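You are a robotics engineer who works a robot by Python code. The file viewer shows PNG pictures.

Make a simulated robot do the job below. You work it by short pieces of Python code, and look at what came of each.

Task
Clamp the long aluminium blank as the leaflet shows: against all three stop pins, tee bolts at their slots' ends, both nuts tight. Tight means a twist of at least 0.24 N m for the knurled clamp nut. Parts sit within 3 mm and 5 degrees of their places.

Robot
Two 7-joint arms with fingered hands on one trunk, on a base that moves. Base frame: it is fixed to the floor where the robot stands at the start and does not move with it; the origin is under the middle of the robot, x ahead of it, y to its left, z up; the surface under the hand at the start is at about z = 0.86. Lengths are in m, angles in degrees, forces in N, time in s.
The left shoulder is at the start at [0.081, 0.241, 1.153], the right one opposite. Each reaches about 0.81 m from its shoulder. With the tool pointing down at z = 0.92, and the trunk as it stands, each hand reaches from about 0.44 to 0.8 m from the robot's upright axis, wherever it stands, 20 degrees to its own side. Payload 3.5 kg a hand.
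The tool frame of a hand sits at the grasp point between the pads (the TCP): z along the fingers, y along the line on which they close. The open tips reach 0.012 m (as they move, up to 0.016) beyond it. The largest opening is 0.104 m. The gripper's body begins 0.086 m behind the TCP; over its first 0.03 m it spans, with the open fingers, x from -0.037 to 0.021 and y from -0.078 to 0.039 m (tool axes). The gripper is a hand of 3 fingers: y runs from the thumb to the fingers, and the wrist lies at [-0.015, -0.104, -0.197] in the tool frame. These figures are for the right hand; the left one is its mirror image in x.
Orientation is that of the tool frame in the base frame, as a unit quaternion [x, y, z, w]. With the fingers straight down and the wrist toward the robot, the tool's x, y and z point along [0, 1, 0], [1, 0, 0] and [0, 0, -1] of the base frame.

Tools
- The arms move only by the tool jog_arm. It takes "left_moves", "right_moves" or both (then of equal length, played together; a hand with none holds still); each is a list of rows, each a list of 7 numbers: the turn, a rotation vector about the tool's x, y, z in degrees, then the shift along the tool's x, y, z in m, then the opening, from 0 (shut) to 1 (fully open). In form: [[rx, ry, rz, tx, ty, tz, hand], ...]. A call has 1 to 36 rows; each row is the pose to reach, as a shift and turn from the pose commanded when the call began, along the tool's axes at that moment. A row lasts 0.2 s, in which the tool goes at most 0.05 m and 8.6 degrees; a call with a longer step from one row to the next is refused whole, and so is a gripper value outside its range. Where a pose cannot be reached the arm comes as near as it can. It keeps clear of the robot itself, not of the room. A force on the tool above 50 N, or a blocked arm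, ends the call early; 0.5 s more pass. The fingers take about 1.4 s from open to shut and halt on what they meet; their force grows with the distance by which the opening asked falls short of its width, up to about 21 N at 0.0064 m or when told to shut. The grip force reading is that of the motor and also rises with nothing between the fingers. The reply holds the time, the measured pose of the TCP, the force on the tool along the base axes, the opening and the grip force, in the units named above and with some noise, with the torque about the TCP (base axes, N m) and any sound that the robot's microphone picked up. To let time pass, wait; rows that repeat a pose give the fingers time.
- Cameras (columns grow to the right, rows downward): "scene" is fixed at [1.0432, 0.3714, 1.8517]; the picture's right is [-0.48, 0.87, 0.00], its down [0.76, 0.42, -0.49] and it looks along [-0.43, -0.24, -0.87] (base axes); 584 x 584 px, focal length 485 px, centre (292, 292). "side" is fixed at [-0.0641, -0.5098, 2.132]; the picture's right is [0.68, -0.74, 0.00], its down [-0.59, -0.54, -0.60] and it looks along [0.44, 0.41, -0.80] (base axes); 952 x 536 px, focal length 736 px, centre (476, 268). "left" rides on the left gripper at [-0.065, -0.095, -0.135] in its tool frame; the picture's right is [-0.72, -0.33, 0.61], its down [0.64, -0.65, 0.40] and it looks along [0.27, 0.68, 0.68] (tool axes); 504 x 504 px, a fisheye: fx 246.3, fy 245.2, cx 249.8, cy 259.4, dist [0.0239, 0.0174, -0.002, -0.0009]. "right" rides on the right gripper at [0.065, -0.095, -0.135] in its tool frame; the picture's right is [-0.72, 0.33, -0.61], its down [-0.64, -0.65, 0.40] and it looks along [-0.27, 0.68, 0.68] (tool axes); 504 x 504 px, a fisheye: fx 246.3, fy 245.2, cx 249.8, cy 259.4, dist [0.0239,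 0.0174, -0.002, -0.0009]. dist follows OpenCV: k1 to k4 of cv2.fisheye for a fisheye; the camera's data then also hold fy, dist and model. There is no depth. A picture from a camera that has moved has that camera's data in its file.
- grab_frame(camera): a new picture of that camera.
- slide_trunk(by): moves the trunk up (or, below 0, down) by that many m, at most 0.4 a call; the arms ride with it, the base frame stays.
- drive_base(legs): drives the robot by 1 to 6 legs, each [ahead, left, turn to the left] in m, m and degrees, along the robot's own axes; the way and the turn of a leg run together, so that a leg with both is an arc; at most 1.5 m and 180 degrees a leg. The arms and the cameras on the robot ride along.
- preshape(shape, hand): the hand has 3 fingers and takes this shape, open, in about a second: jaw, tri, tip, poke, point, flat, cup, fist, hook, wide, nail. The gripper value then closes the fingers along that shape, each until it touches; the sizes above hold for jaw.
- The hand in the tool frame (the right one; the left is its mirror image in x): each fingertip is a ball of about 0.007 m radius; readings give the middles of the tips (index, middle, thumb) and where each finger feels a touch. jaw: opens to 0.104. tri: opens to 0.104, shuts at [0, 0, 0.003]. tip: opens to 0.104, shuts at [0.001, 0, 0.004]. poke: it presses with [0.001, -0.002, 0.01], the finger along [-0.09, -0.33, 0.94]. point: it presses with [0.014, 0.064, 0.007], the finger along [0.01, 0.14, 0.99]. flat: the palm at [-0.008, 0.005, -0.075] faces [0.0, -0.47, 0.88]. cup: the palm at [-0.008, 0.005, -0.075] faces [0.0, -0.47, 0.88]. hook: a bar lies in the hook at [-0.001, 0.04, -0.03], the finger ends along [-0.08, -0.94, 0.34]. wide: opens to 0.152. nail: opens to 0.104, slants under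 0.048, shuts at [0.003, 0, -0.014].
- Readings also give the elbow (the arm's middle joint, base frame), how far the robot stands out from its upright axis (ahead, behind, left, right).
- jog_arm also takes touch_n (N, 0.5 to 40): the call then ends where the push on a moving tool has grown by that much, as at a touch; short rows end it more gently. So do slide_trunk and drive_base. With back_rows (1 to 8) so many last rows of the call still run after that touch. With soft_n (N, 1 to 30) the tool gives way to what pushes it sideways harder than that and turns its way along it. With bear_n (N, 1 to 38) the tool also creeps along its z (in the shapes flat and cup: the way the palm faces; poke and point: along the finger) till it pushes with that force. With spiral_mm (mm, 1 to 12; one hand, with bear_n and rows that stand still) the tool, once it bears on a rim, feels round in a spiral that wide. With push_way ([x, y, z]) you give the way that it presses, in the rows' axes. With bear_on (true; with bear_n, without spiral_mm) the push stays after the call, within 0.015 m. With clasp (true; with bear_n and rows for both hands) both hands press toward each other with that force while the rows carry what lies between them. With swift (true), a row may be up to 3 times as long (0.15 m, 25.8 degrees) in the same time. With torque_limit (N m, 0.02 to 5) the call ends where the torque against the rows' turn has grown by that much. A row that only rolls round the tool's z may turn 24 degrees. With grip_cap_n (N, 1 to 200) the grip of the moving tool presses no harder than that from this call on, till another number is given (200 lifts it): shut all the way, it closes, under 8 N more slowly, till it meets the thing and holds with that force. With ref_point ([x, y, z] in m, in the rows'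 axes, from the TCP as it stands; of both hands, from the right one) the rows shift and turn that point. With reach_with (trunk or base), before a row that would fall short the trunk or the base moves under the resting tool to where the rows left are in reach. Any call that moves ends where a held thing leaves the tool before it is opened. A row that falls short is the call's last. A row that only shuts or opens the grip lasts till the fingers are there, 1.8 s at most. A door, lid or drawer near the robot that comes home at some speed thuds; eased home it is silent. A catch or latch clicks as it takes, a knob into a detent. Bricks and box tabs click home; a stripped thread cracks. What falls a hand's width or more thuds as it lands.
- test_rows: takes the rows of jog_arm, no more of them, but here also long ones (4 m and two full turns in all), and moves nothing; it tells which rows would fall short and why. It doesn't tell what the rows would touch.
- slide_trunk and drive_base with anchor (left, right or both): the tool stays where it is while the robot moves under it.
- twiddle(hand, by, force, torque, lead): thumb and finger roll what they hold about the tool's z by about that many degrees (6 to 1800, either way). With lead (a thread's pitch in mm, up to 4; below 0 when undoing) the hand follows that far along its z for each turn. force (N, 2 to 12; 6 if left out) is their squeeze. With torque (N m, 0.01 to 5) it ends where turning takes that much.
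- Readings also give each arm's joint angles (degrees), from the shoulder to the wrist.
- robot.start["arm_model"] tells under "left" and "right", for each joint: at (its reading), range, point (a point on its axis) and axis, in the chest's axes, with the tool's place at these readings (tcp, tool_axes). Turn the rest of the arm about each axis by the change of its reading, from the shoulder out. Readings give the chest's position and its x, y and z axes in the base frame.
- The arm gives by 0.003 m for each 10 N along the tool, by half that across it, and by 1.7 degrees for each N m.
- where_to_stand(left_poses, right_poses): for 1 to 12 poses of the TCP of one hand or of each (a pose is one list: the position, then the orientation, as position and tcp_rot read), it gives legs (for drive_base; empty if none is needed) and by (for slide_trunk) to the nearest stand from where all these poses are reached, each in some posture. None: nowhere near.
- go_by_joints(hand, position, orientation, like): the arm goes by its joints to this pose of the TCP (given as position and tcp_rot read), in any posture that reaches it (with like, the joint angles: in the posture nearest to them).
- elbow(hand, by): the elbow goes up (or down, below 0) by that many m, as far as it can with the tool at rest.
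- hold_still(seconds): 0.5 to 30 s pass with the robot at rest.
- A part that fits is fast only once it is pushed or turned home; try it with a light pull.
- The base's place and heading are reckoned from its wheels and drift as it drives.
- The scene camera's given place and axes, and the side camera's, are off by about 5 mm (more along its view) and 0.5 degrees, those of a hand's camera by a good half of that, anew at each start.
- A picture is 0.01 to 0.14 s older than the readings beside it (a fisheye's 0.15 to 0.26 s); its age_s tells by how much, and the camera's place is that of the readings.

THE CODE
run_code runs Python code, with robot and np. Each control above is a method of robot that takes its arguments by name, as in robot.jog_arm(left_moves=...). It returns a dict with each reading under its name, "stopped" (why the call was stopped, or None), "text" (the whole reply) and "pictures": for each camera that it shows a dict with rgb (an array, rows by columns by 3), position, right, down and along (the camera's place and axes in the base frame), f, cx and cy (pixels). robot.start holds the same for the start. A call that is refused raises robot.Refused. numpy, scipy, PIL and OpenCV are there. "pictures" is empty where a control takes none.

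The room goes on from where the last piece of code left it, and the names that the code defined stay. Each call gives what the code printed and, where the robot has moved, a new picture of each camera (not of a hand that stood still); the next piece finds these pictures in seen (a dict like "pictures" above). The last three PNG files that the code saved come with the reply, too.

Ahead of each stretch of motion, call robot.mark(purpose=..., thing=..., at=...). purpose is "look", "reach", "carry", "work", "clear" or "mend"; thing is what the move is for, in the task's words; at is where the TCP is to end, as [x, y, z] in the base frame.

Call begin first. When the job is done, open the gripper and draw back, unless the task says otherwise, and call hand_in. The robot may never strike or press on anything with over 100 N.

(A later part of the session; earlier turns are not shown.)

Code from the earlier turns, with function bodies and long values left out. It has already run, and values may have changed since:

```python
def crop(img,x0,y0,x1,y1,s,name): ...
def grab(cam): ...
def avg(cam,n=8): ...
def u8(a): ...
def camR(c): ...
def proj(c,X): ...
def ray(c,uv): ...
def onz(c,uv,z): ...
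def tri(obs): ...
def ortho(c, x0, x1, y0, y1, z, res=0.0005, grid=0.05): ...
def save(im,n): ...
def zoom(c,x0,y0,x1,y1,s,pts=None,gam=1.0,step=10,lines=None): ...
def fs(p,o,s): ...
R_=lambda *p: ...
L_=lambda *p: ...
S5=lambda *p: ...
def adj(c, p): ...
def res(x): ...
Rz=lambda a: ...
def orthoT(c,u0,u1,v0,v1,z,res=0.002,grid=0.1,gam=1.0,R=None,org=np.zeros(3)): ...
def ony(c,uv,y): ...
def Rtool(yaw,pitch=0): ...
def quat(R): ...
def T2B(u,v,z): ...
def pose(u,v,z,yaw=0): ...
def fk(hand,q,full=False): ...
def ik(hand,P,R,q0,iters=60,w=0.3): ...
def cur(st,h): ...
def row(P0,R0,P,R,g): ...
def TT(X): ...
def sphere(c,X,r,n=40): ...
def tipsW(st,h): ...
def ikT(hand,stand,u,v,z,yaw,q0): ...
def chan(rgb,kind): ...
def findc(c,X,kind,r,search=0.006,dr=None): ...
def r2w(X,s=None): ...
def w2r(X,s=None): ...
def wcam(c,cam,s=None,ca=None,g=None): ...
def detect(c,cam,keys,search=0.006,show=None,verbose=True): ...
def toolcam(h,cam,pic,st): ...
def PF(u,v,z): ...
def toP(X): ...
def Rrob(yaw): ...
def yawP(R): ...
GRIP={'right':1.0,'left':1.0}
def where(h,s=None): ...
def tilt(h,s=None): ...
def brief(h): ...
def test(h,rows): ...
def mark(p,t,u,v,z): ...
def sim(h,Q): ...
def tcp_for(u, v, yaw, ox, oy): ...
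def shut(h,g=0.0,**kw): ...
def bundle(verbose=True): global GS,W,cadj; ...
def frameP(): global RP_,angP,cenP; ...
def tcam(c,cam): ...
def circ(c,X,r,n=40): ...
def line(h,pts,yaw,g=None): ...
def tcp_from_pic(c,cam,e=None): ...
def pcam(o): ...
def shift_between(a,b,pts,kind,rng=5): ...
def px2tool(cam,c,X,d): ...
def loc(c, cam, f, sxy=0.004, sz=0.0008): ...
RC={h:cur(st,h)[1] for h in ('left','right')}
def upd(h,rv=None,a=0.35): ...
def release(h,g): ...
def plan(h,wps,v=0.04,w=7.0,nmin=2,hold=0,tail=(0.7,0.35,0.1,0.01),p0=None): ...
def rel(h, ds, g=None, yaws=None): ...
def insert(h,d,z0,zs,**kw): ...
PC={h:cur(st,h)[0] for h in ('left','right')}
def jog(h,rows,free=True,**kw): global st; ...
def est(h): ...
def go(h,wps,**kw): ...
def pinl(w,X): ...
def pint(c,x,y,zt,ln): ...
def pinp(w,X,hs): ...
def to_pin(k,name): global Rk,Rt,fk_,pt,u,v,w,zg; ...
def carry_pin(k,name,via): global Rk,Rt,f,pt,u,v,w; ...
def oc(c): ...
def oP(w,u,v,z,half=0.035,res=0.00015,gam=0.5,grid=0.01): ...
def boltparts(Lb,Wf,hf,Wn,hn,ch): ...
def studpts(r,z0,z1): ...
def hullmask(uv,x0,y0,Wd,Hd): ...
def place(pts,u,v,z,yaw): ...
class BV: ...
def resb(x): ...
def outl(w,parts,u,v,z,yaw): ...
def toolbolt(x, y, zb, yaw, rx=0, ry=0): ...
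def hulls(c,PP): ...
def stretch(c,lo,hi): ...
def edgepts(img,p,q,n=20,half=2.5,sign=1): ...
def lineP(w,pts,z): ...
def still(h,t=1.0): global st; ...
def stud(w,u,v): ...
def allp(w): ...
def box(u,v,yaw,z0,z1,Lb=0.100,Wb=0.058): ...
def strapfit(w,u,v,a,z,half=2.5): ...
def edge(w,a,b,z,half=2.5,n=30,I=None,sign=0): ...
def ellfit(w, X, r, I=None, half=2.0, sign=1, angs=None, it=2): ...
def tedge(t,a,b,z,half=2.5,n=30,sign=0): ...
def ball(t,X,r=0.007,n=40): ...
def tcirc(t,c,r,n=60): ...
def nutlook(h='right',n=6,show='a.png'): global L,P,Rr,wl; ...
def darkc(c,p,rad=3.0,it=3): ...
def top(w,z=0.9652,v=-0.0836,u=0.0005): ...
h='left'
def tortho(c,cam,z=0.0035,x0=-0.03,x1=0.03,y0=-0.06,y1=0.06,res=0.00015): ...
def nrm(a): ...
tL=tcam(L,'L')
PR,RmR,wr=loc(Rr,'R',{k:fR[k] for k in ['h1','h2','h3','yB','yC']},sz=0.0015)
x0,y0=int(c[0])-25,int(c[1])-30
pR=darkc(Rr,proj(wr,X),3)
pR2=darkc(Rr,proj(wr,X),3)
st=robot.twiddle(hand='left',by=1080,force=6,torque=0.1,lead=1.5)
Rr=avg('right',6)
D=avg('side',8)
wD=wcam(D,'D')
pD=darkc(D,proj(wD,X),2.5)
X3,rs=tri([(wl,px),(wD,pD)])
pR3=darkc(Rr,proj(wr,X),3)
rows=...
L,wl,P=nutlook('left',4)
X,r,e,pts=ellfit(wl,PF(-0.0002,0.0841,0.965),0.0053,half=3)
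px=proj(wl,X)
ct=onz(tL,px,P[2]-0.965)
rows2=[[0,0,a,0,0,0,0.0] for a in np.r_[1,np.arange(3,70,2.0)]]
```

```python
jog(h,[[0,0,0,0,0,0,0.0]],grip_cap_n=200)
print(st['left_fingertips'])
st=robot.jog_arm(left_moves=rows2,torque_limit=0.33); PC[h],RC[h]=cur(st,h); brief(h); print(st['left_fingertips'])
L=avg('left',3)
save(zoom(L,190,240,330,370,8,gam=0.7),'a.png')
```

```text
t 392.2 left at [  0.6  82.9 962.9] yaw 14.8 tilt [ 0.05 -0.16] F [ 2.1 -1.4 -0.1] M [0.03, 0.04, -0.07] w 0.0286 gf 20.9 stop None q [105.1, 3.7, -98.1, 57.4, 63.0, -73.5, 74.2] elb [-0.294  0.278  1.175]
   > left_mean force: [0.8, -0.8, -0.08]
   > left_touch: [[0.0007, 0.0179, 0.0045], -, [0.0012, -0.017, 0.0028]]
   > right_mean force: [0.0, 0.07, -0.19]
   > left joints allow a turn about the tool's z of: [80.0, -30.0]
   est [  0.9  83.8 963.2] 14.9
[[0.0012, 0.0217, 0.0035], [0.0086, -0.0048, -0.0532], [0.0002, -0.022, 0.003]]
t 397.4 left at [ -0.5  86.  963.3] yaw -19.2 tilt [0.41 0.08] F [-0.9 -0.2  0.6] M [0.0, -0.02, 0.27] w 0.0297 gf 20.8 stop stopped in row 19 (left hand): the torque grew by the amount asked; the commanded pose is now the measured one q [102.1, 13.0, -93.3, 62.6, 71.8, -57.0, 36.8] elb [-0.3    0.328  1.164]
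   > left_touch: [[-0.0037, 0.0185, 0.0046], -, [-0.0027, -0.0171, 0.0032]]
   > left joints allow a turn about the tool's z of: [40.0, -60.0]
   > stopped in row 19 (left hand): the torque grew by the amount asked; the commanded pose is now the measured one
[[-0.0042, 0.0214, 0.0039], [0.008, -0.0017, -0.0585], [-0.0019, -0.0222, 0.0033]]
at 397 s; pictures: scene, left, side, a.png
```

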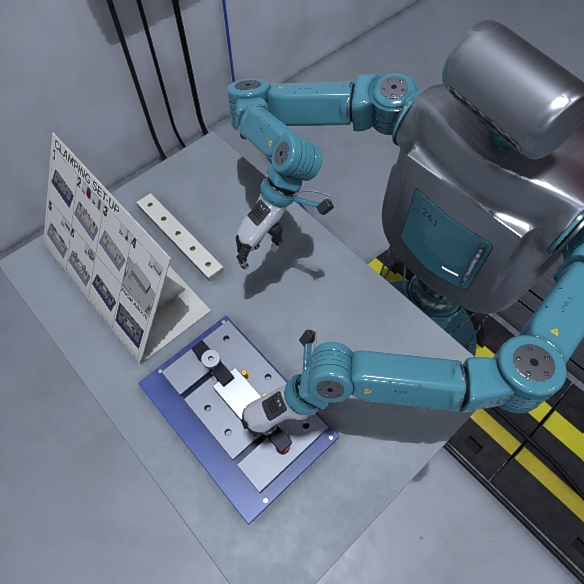

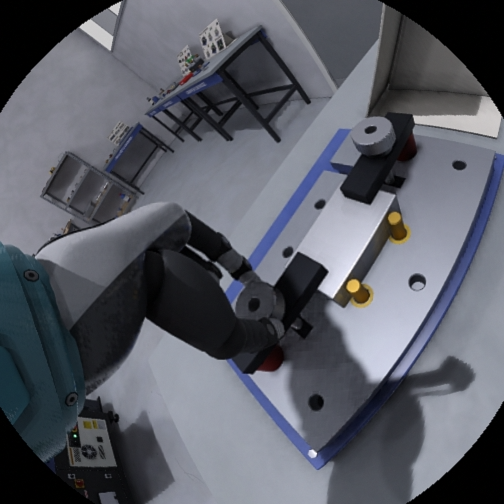

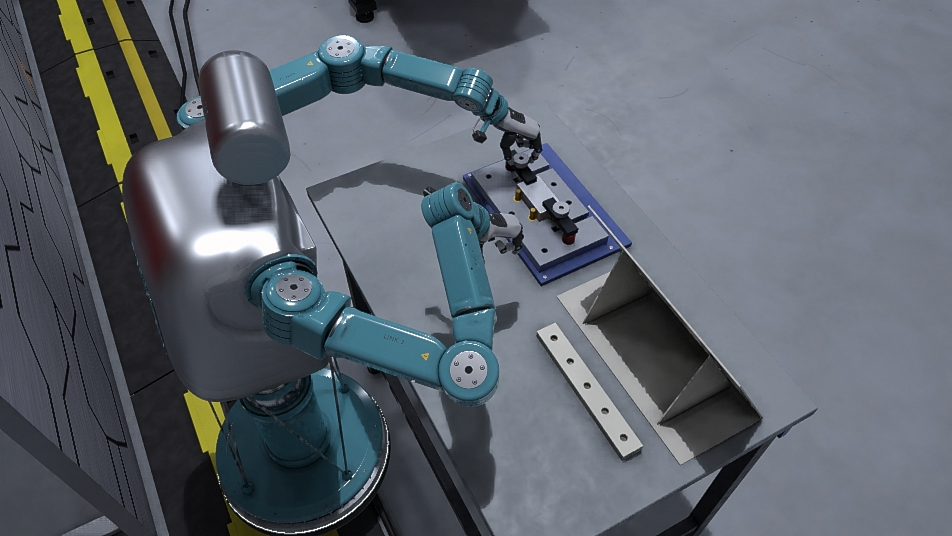

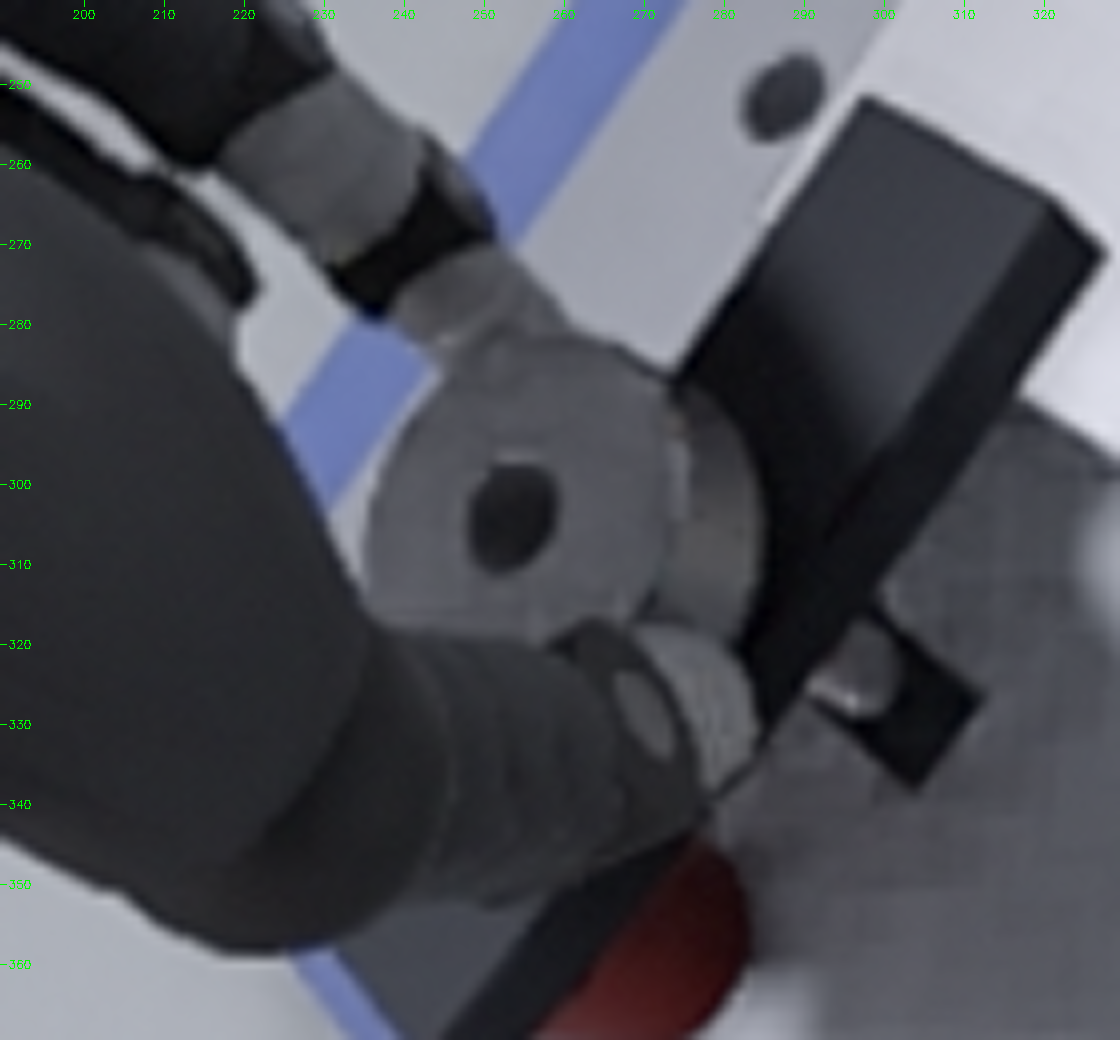

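```python
rows3=[[0,0,a,0,0,0,0.0] for a in np.arange(1,15.1,1.0)]
st=robot.jog_arm(left_moves=rows3,torque_limit=0.09); PC[h],RC[h]=cur(st,h); brief(h); print(st['left_fingertips'])
L=avg('left',3)
save(zoom(L,190,240,330,370,8,gam=0.7),'a.png')
```

```text
t 401.9 left at [ -0.6  81.5 963. ] yaw -34.6 tilt [ 0.48 -0.07] F [-4.5 -5.3 -0.1] M [-0.02, -0.02, 0.2] w 0.0295 gf 21.0 stop None q [99.5, 13.8, -88.3, 58.7, 81.1, -54.5, 12.7] elb [-0.298  0.33   1.152]
   > left_touch: [[-0.0022, 0.0159, 0.0033], -, [-0.0003, -0.0153, 0.0021]]
   > left joints allow a turn about the tool's z of: [30.0, -80.0]
[[-0.0033, 0.0199, 0.0041], [0.008, -0.0017, -0.0585], [-0.0016, -0.0209, 0.0022]]
at 402 s; pictures: scene, left, side, a.png
```

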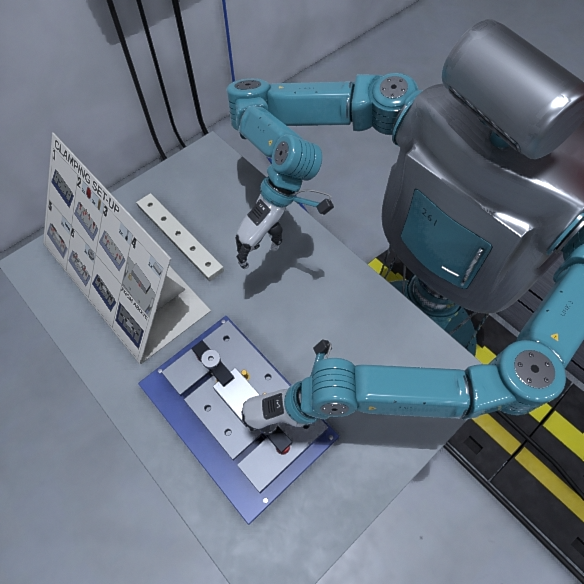

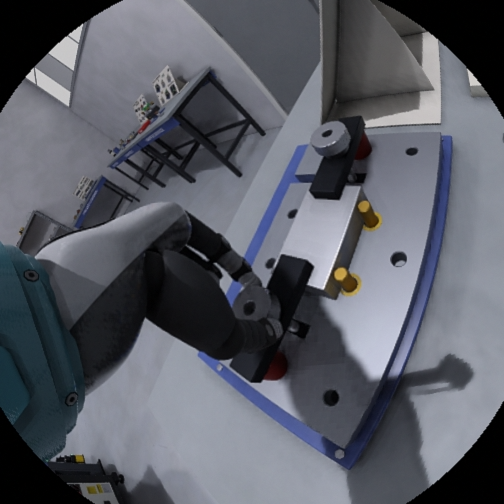

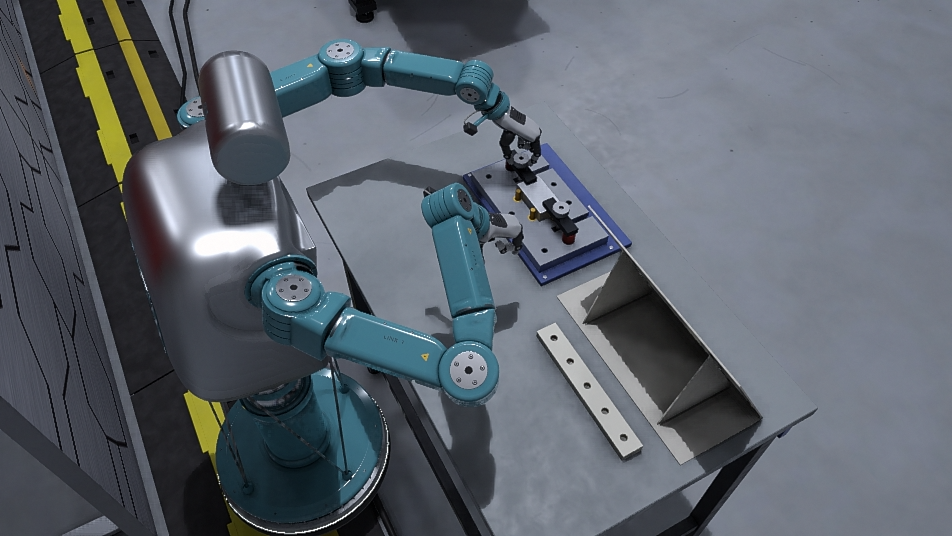

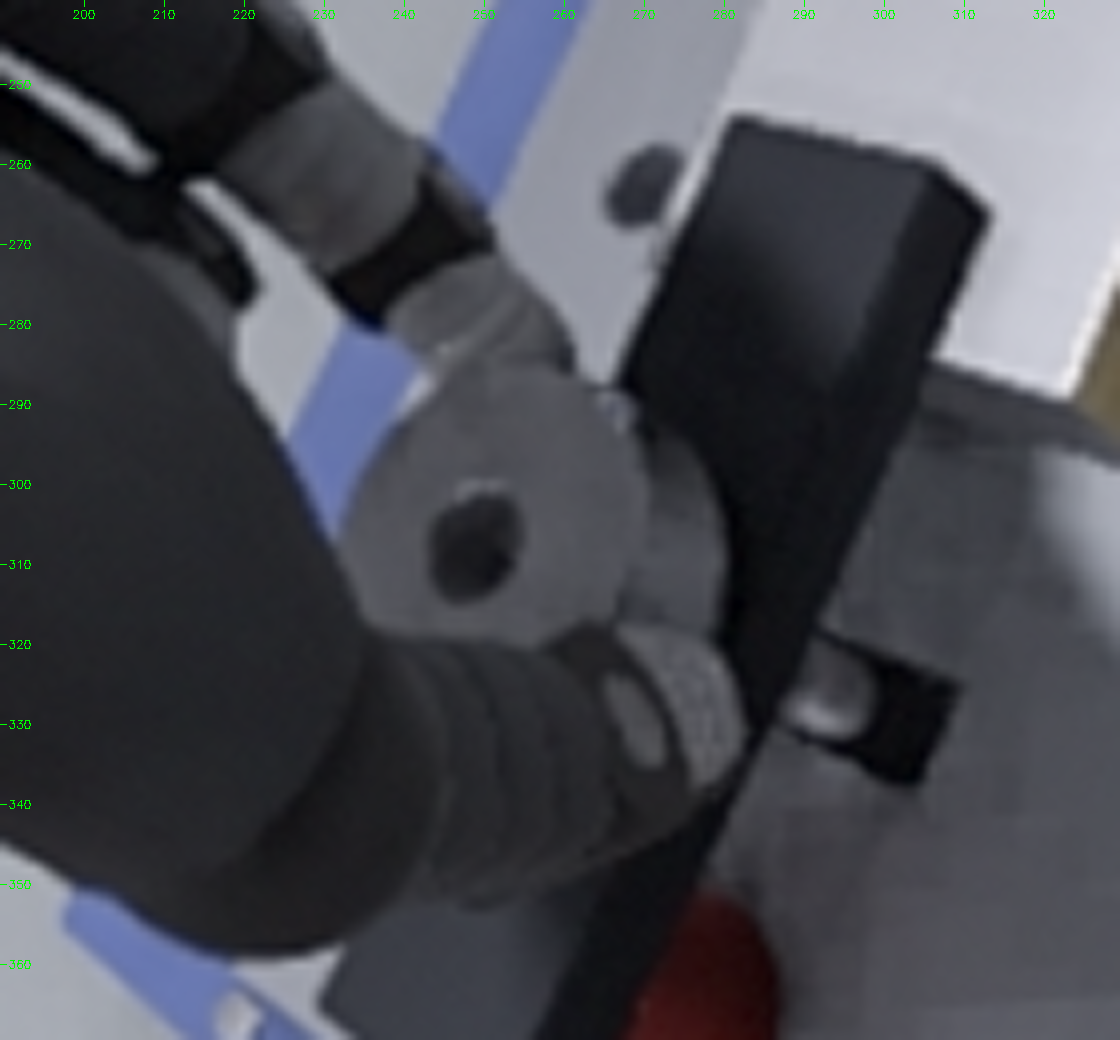

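```python
mark('mend','knurled clamp nut (left)',0,0.084,0.963)
GRIP[h]=0.0
release(h,0.5)
u1,v1=tcp_for(0.0008,0.0841,10,0.0024,0.0)
p=est(h); y=yawP(RC[h])
go(h,[((p[0]+u1)/2,(p[1]+v1)/2,0.969,y+14,0.55),(u1,v1,0.978,10,0.7)],v=0.01,w=8,tail=(0.7,0.4,0.15,0.01))
st=robot.preshape(shape='jaw',hand='left'); GRIP[h]=1.0; brief(h); print(st['left_fingertips'])
L,wl,P=nutlook('left',5)
X,r,e,pts=ellfit(wl,PF(-0.0002,0.0841,0.965),0.0053,half=3); px=proj(wl,X); ct=onz(tL,px,P[2]-0.965); print('hole',toP(X)*1000,r*1000,e,px,ct*1000)
print('strapL far',edge(wl,(0.0132,0.036),(0.0132,0.062),0.942,half=2),'near',edge(wl,(-0.0132,0.036),(-0.0132,0.064),0.942,half=2))
save(zoom(L,200,230,380,390,7,gam=0.7,lines=[circ(wl,X,r),circ(wl,PF(0,0.084,0.9),0.005)]),'a.png')
```

```text
t 404.2 left at [ -2.2  78.9 962.7] yaw -34.3 tilt [ 0.39 -0.14] F [-0.9  0.1  0.5] M [0.02, -0.02, -0.03] w 0.0516 gf 0.0 stop None q [99.5, 13.7, -88.3, 59.1, 80.7, -54.6, 13.4] elb [-0.298  0.33   1.152]
   > left_mean force: [-0.76, -0.25, -0.07]
   > right_mean force: [-0.15, 0.0, -0.02]
   > left joints allow a turn about the tool's z of: [30.0, -80.0]
   est [ -1.1  80.7 962.9] -34.5
9 rows: every row is in reach
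!! off by [0.0035 0.0036 0.0006]
t 406.1 left at [  3.3  86.3 978.6] yaw 9.9 tilt [0.16 0.04] F [0.8 0.9 0.5] M [-0.01, 0.03, -0.01] w 0.0717 gf 0.0 stop None q [105.2, 5.3, -95.9, 58.0, 63.4, -72.2, 68.0] elb [-0.294  0.288  1.181]
   > left joints allow a turn about the tool's z of: [70.0, -30.0]
   est [  3.3  86.3 978.6] 10.0
t 407.0 left at [  3.   86.4 978.2] yaw 9.7 tilt [0.16 0.04] F [ 1.  -0.3 -0.5] M [-0.01, 0.06, -0.01] w 0.0974 gf 0.0 stop None q [105.1, 5.4, -95.9, 58.2, 63.4, -72.2, 68.0] elb [-0.296  0.288  1.181]
[[-0.0059, 0.0582, 0.0029], [0.0109, 0.0543, 0.0038], [-0.0005, -0.059, 0.0024]]
loc shift mm [ 0.1 -0.3 -0.8] res 0.44
TCP [  1.7593  86.2182 977.2678] yaw 9.7
hole [ -0.2676  84.2412 965.    ] 5.317915495303546 0.14668413918754214 [267.0451 310.7799] [-1.6042 -2.3528 12.2678]
strapL far (array([ 13.55,  48.91, 942.  ]), 90.27, 0.13) near (array([-12.96,  49.85, 942.  ]), 90.28, 0.13)
at 407 s; pictures: scene, left, side, a.png
```

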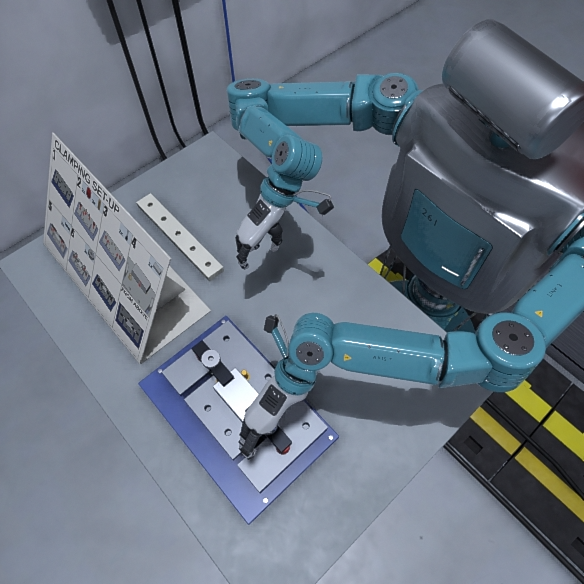

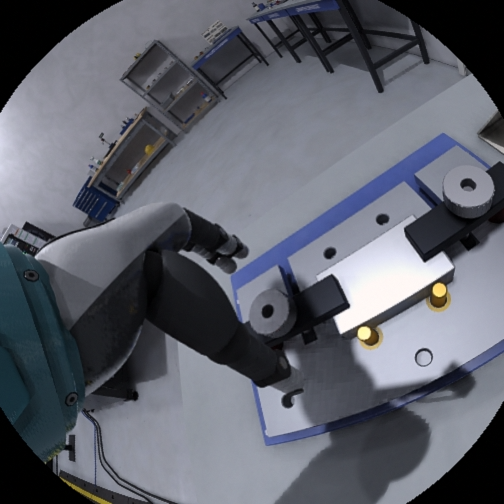

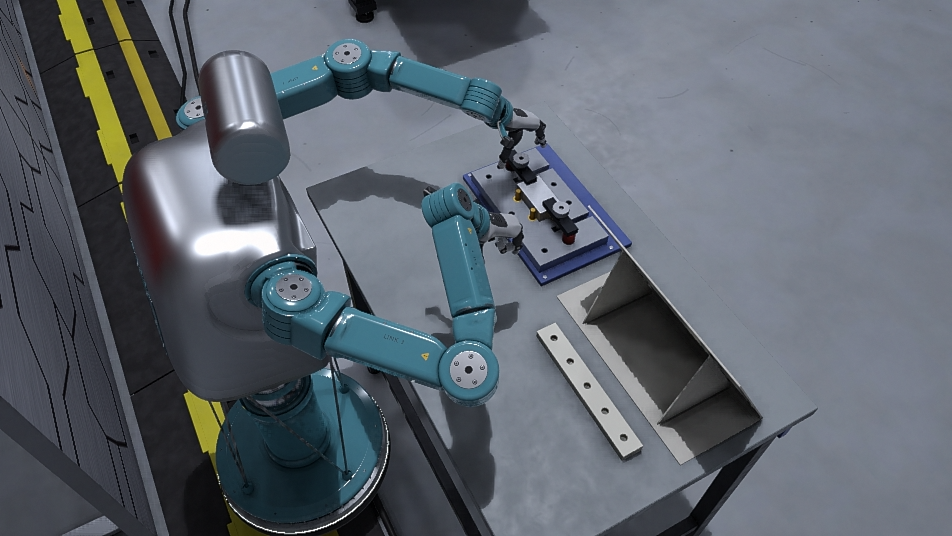

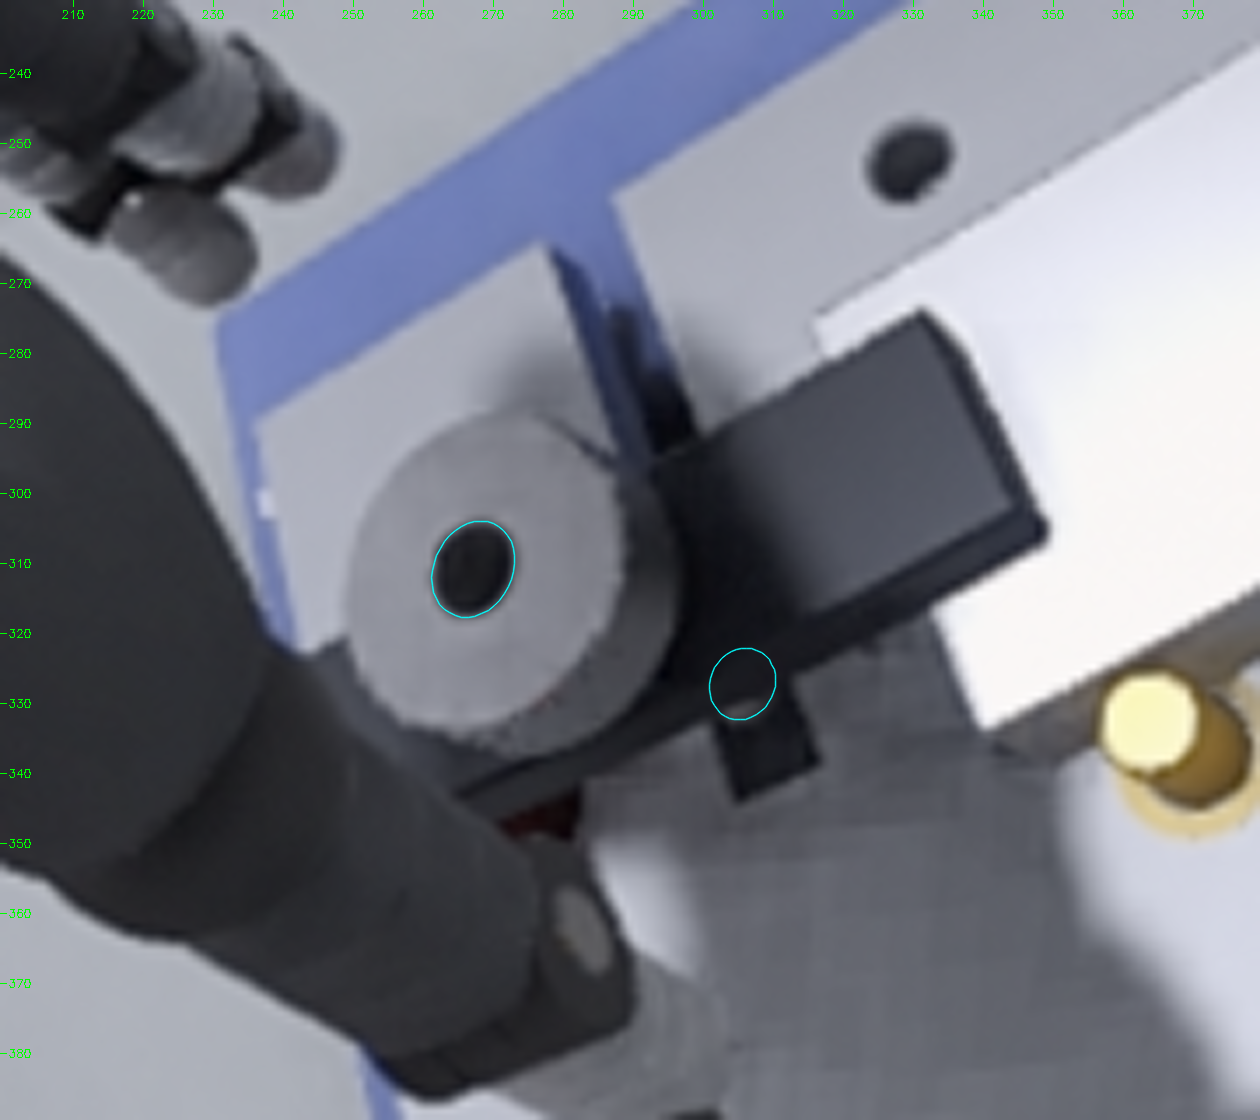

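```python
fr=[0.15,0.4,0.7,0.92,1,1]; gs=[0.85,0.7,0.56,0.46,0.42,0.42]
rows=[[0,0,0,-0.0033*min(1,2*a),-0.0022*min(1,2*a),0.0147*a,g] for a,g in zip(fr,gs)]
jog(h,rows)
L,wl,P=nutlook('left',4)
X,r,e,pts=ellfit(wl,PF(-0.0002,0.0841,0.965),0.0053,half=3); px=proj(wl,X); ct=onz(tL,px,P[2]-0.965); print('hole',toP(X)*1000,px,ct*1000)
assert abs(ct[0]-0.0017)<0.0013 and abs(ct[1])<0.0015
jog(h,[[0,0,0,0,0,0,0.0],[0,0,0,0,0,0,0.0]],grip_cap_n=200); print(st['left_fingertips'])
```

```text
t 409.0 left at [  1.5  82.  963.3] yaw 9.7 tilt [0.16 0.04] F [0.2 0.3 0.7] M [-0.04, -0.02, 0.01] w 0.0428 gf 0.0 stop None q [103.7, 5.0, -96.3, 58.2, 62.1, -71.4, 69.1] elb [-0.295  0.285  1.172]
   > left joints allow a turn about the tool's z of: [70.0, -30.0]
   est [  1.7  82.5 963.7] 9.9
loc shift mm [ 0.6  0.1 -0.7] res 0.55
TCP [  0.727   83.0008 962.9813] yaw 9.71
hole [ -0.5055  84.1614 965.    ] [251.8862 306.5913] [ 1.351  -1.0134 -2.0187]
t 411.1 left at [  1.3  81.4 963.2] yaw 9.6 tilt [0.16 0.04] F [-0.6 -1.   0.2] M [-0.01, 0.01, -0.05] w 0.0288 gf 21.0 stop None q [103.7, 5.0, -96.3, 58.3, 62.1, -71.3, 69.1] elb [-0.295  0.285  1.172]
   > left_mean force: [-0.33, -0.4, -0.16]
   > left_touch: [[-0.0041, 0.0171, 0.0042], [0.0091, 0.0163, 0.0035], [0.0005, -0.0171, 0.0029]]
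   > right_mean force: [-0.06, -0.02, 0.07]
   > left joints allow a turn about the tool's z of: [70.0, -30.0]
   est [  1.5  82.1 963.6] 9.8
[[-0.0061, 0.0205, 0.0036], [0.0116, 0.0215, 0.0026], [-0.0007, -0.022, 0.0031]]
at 411 s; pictures: scene, left, side
```

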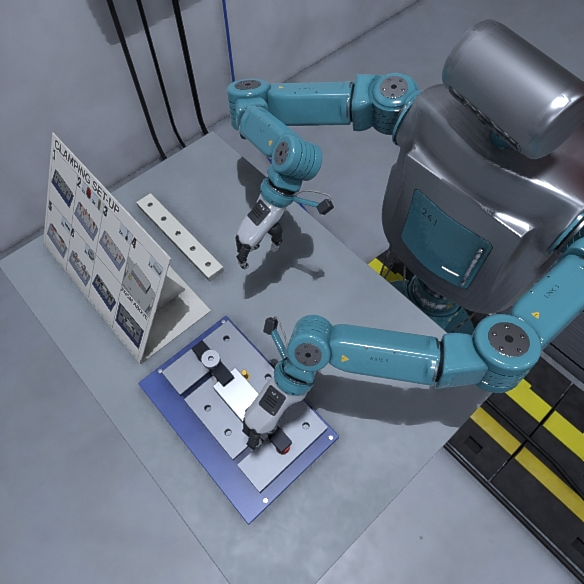

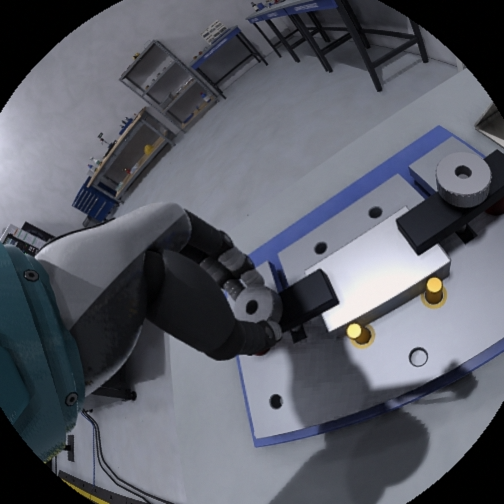

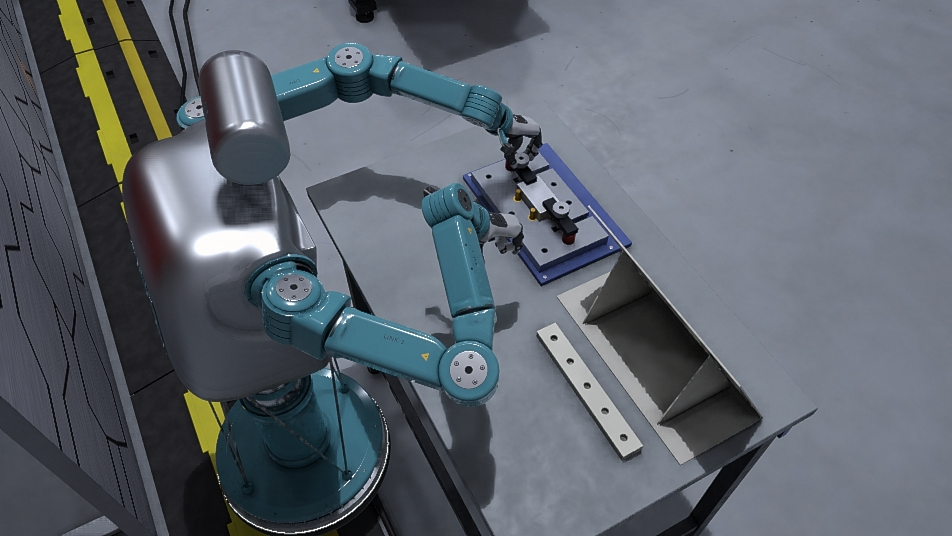

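```python
mark('work','knurled clamp nut (left)',0.001,0.082,0.963)
rows4=[[0,0,a,0,0,0,0.0] for a in np.r_[1,np.arange(2.5,31,1.5)]]
st=robot.jog_arm(left_moves=rows4,torque_limit=0.38,ref_point=[0.002,0,0]); PC[h],RC[h]=cur(st,h); brief(h); print(st['left_fingertips'])
L=avg('left',3)
save(zoom(L,190,240,330,370,8,gam=0.7),'a.png')
```

```text
t 415.7 left at [ -1.   80.  963.8] yaw -8.2 tilt [0.48 0.04] F [-0.2 -5.4  0.1] M [0.0, 0.0, 0.19] w 0.0269 gf 20.8 stop stopped in row 14 (left hand): the torque grew by the amount asked; the commanded pose is now the measured one q [102.2, 10.2, -93.3, 62.6, 65.1, -62.9, 51.3] elb [-0.297  0.31   1.167]
   > left_touch: [[-0.0026, 0.0154, 0.0044], [0.0085, 0.0186, 0.0041], [0.002, -0.0159, 0.0013]]
   > left joints allow a turn about the tool's z of: [60.0, -50.0]
   > stopped in row 14 (left hand): the torque grew by the amount asked; the commanded pose is now the measured one
[[-0.0064, 0.0173, 0.0047], [0.0111, 0.0222, 0.0053], [0.0, -0.0205, 0.002]]
at 416 s; pictures: scene, left, side, a.png
```

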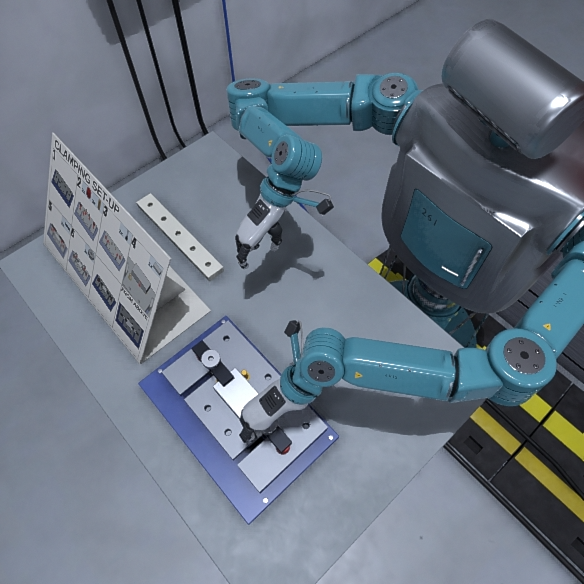

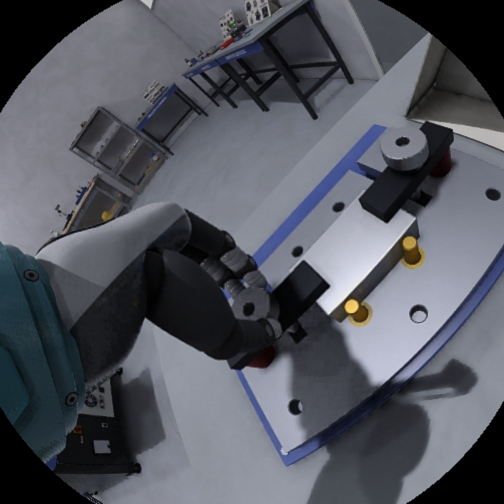

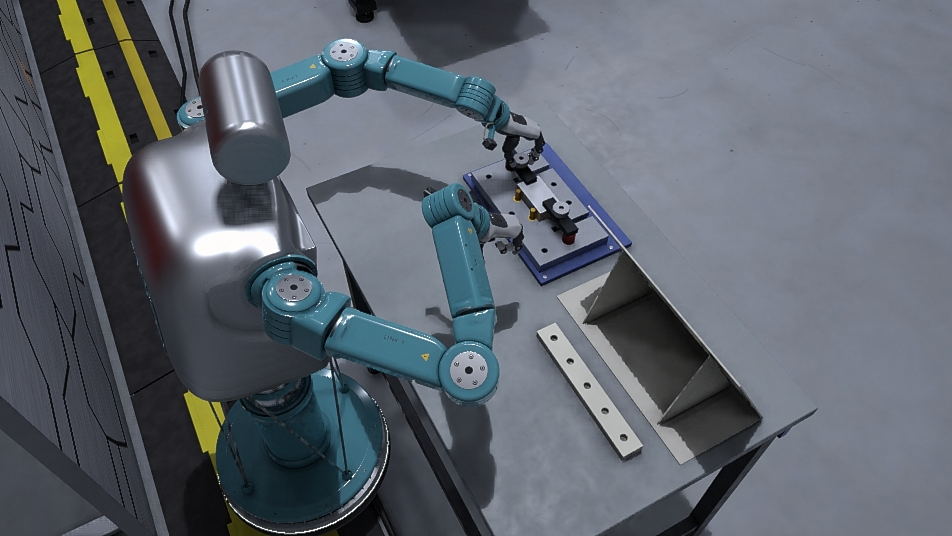

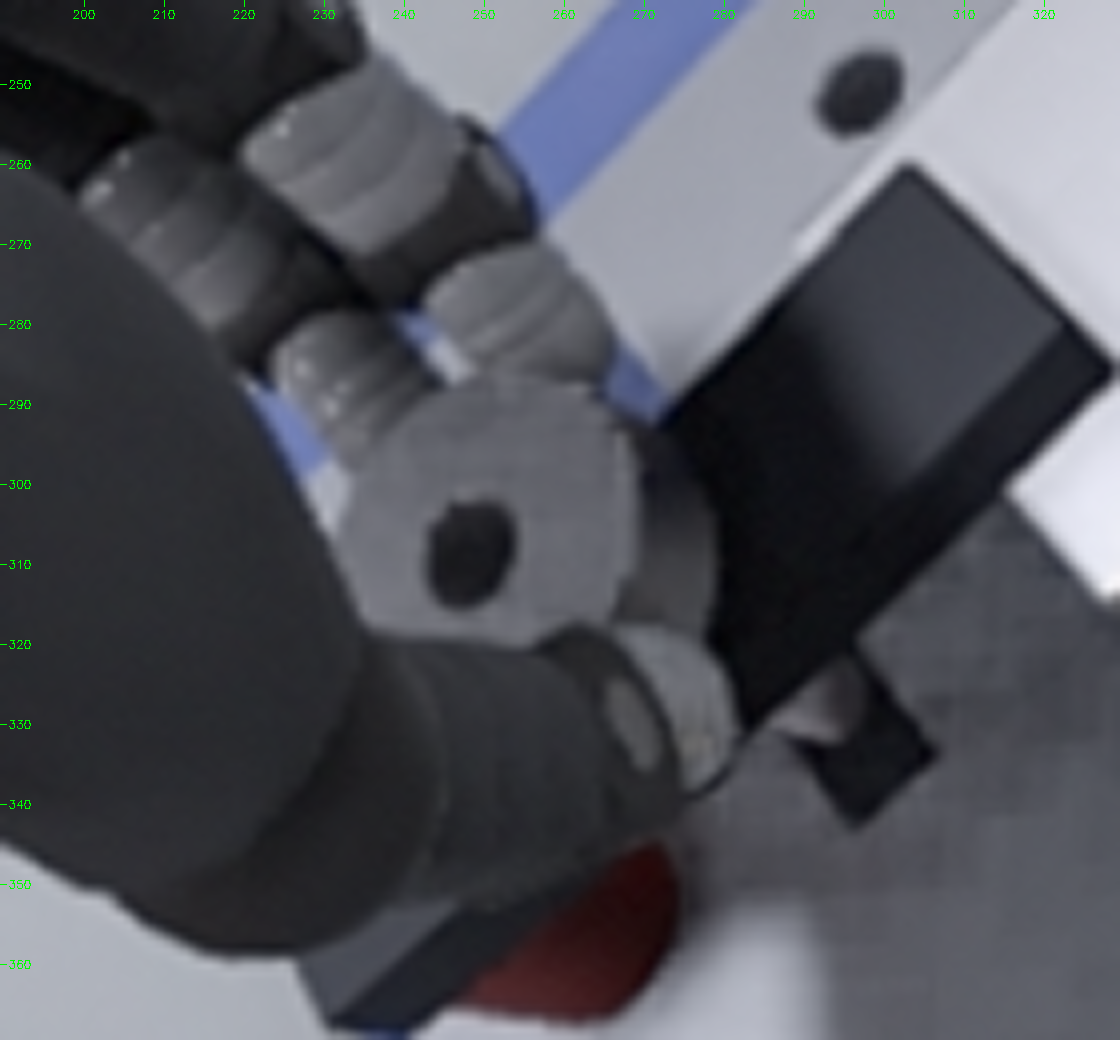

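```python
mark('clear','knurled clamp nut (left)',-0.2,0.19,1.02)
GRIP[h]=0.0
release(h,0.52)
p=est(h); y=yawP(RC[h])
go(h,[(p[0],p[1],0.986,y,0.55),(-0.035,0.095,1.006,y+1,0.65),(-0.2,0.19,1.02,-3,0.9)],v=0.04,tail=(0.7,0.45,0.25,0.1,0.01),hold=0)
S=avg('scene',20); D=avg('side',20); L=avg('left',14); Rr=avg('right',14)
wS=wcam(S,'S'); wD=wcam(D,'D')
save(oP(wS,0,0,0.942,half=0.16,res=0.0002,gam=0.7)[300:1300],'a.png')
save(np.hstack([zoom(L,190,30,440,280,4,gam=0.7),zoom(Rr,10,40,260,290,4,gam=0.7)]),'b.png')
save(zoom(D,450,130,650,300,8,gam=0.8),'c.png')
```

```text
t 418.4 left at [ -0.6  76.9 963.2] yaw -7.4 tilt [0.4  0.12] F [0.5 0.1 0. ] M [0.0, 0.04, 0.0] w 0.0532 gf 0.0 stop None q [102.1, 9.7, -93.3, 62.4, 64.7, -63.3, 52.2] elb [-0.295  0.308  1.164]
   > left_mean force: [-0.12, -0.25, 0.22]
   > right_mean force: [-0.07, 0.01, -0.11]
   > left joints allow a turn about the tool's z of: [60.0, -50.0]
   est [ -0.8  79.1 963.6] -7.9
11 rows: every row is in reach
t 421.2 left at [-197.2  192.6 1020.1] yaw -3.8 tilt [-0.02  0.16] F [ 0.8 -0.4  0.3] M [0.02, -0.02, -0.01] w 0.0921 gf 0.1 stop None q [112.4, 46.5, -90.4, 126.9, 66.0, -83.6, 78.2] elb [-0.374  0.485  1.201]
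   > left joints allow a turn about the tool's z of: [220.0, -130.0]
   est [-198.5  191.4 1020.1] -3.3
at 421 s; pictures: scene, left, side, a.png, b.png, c.png
```

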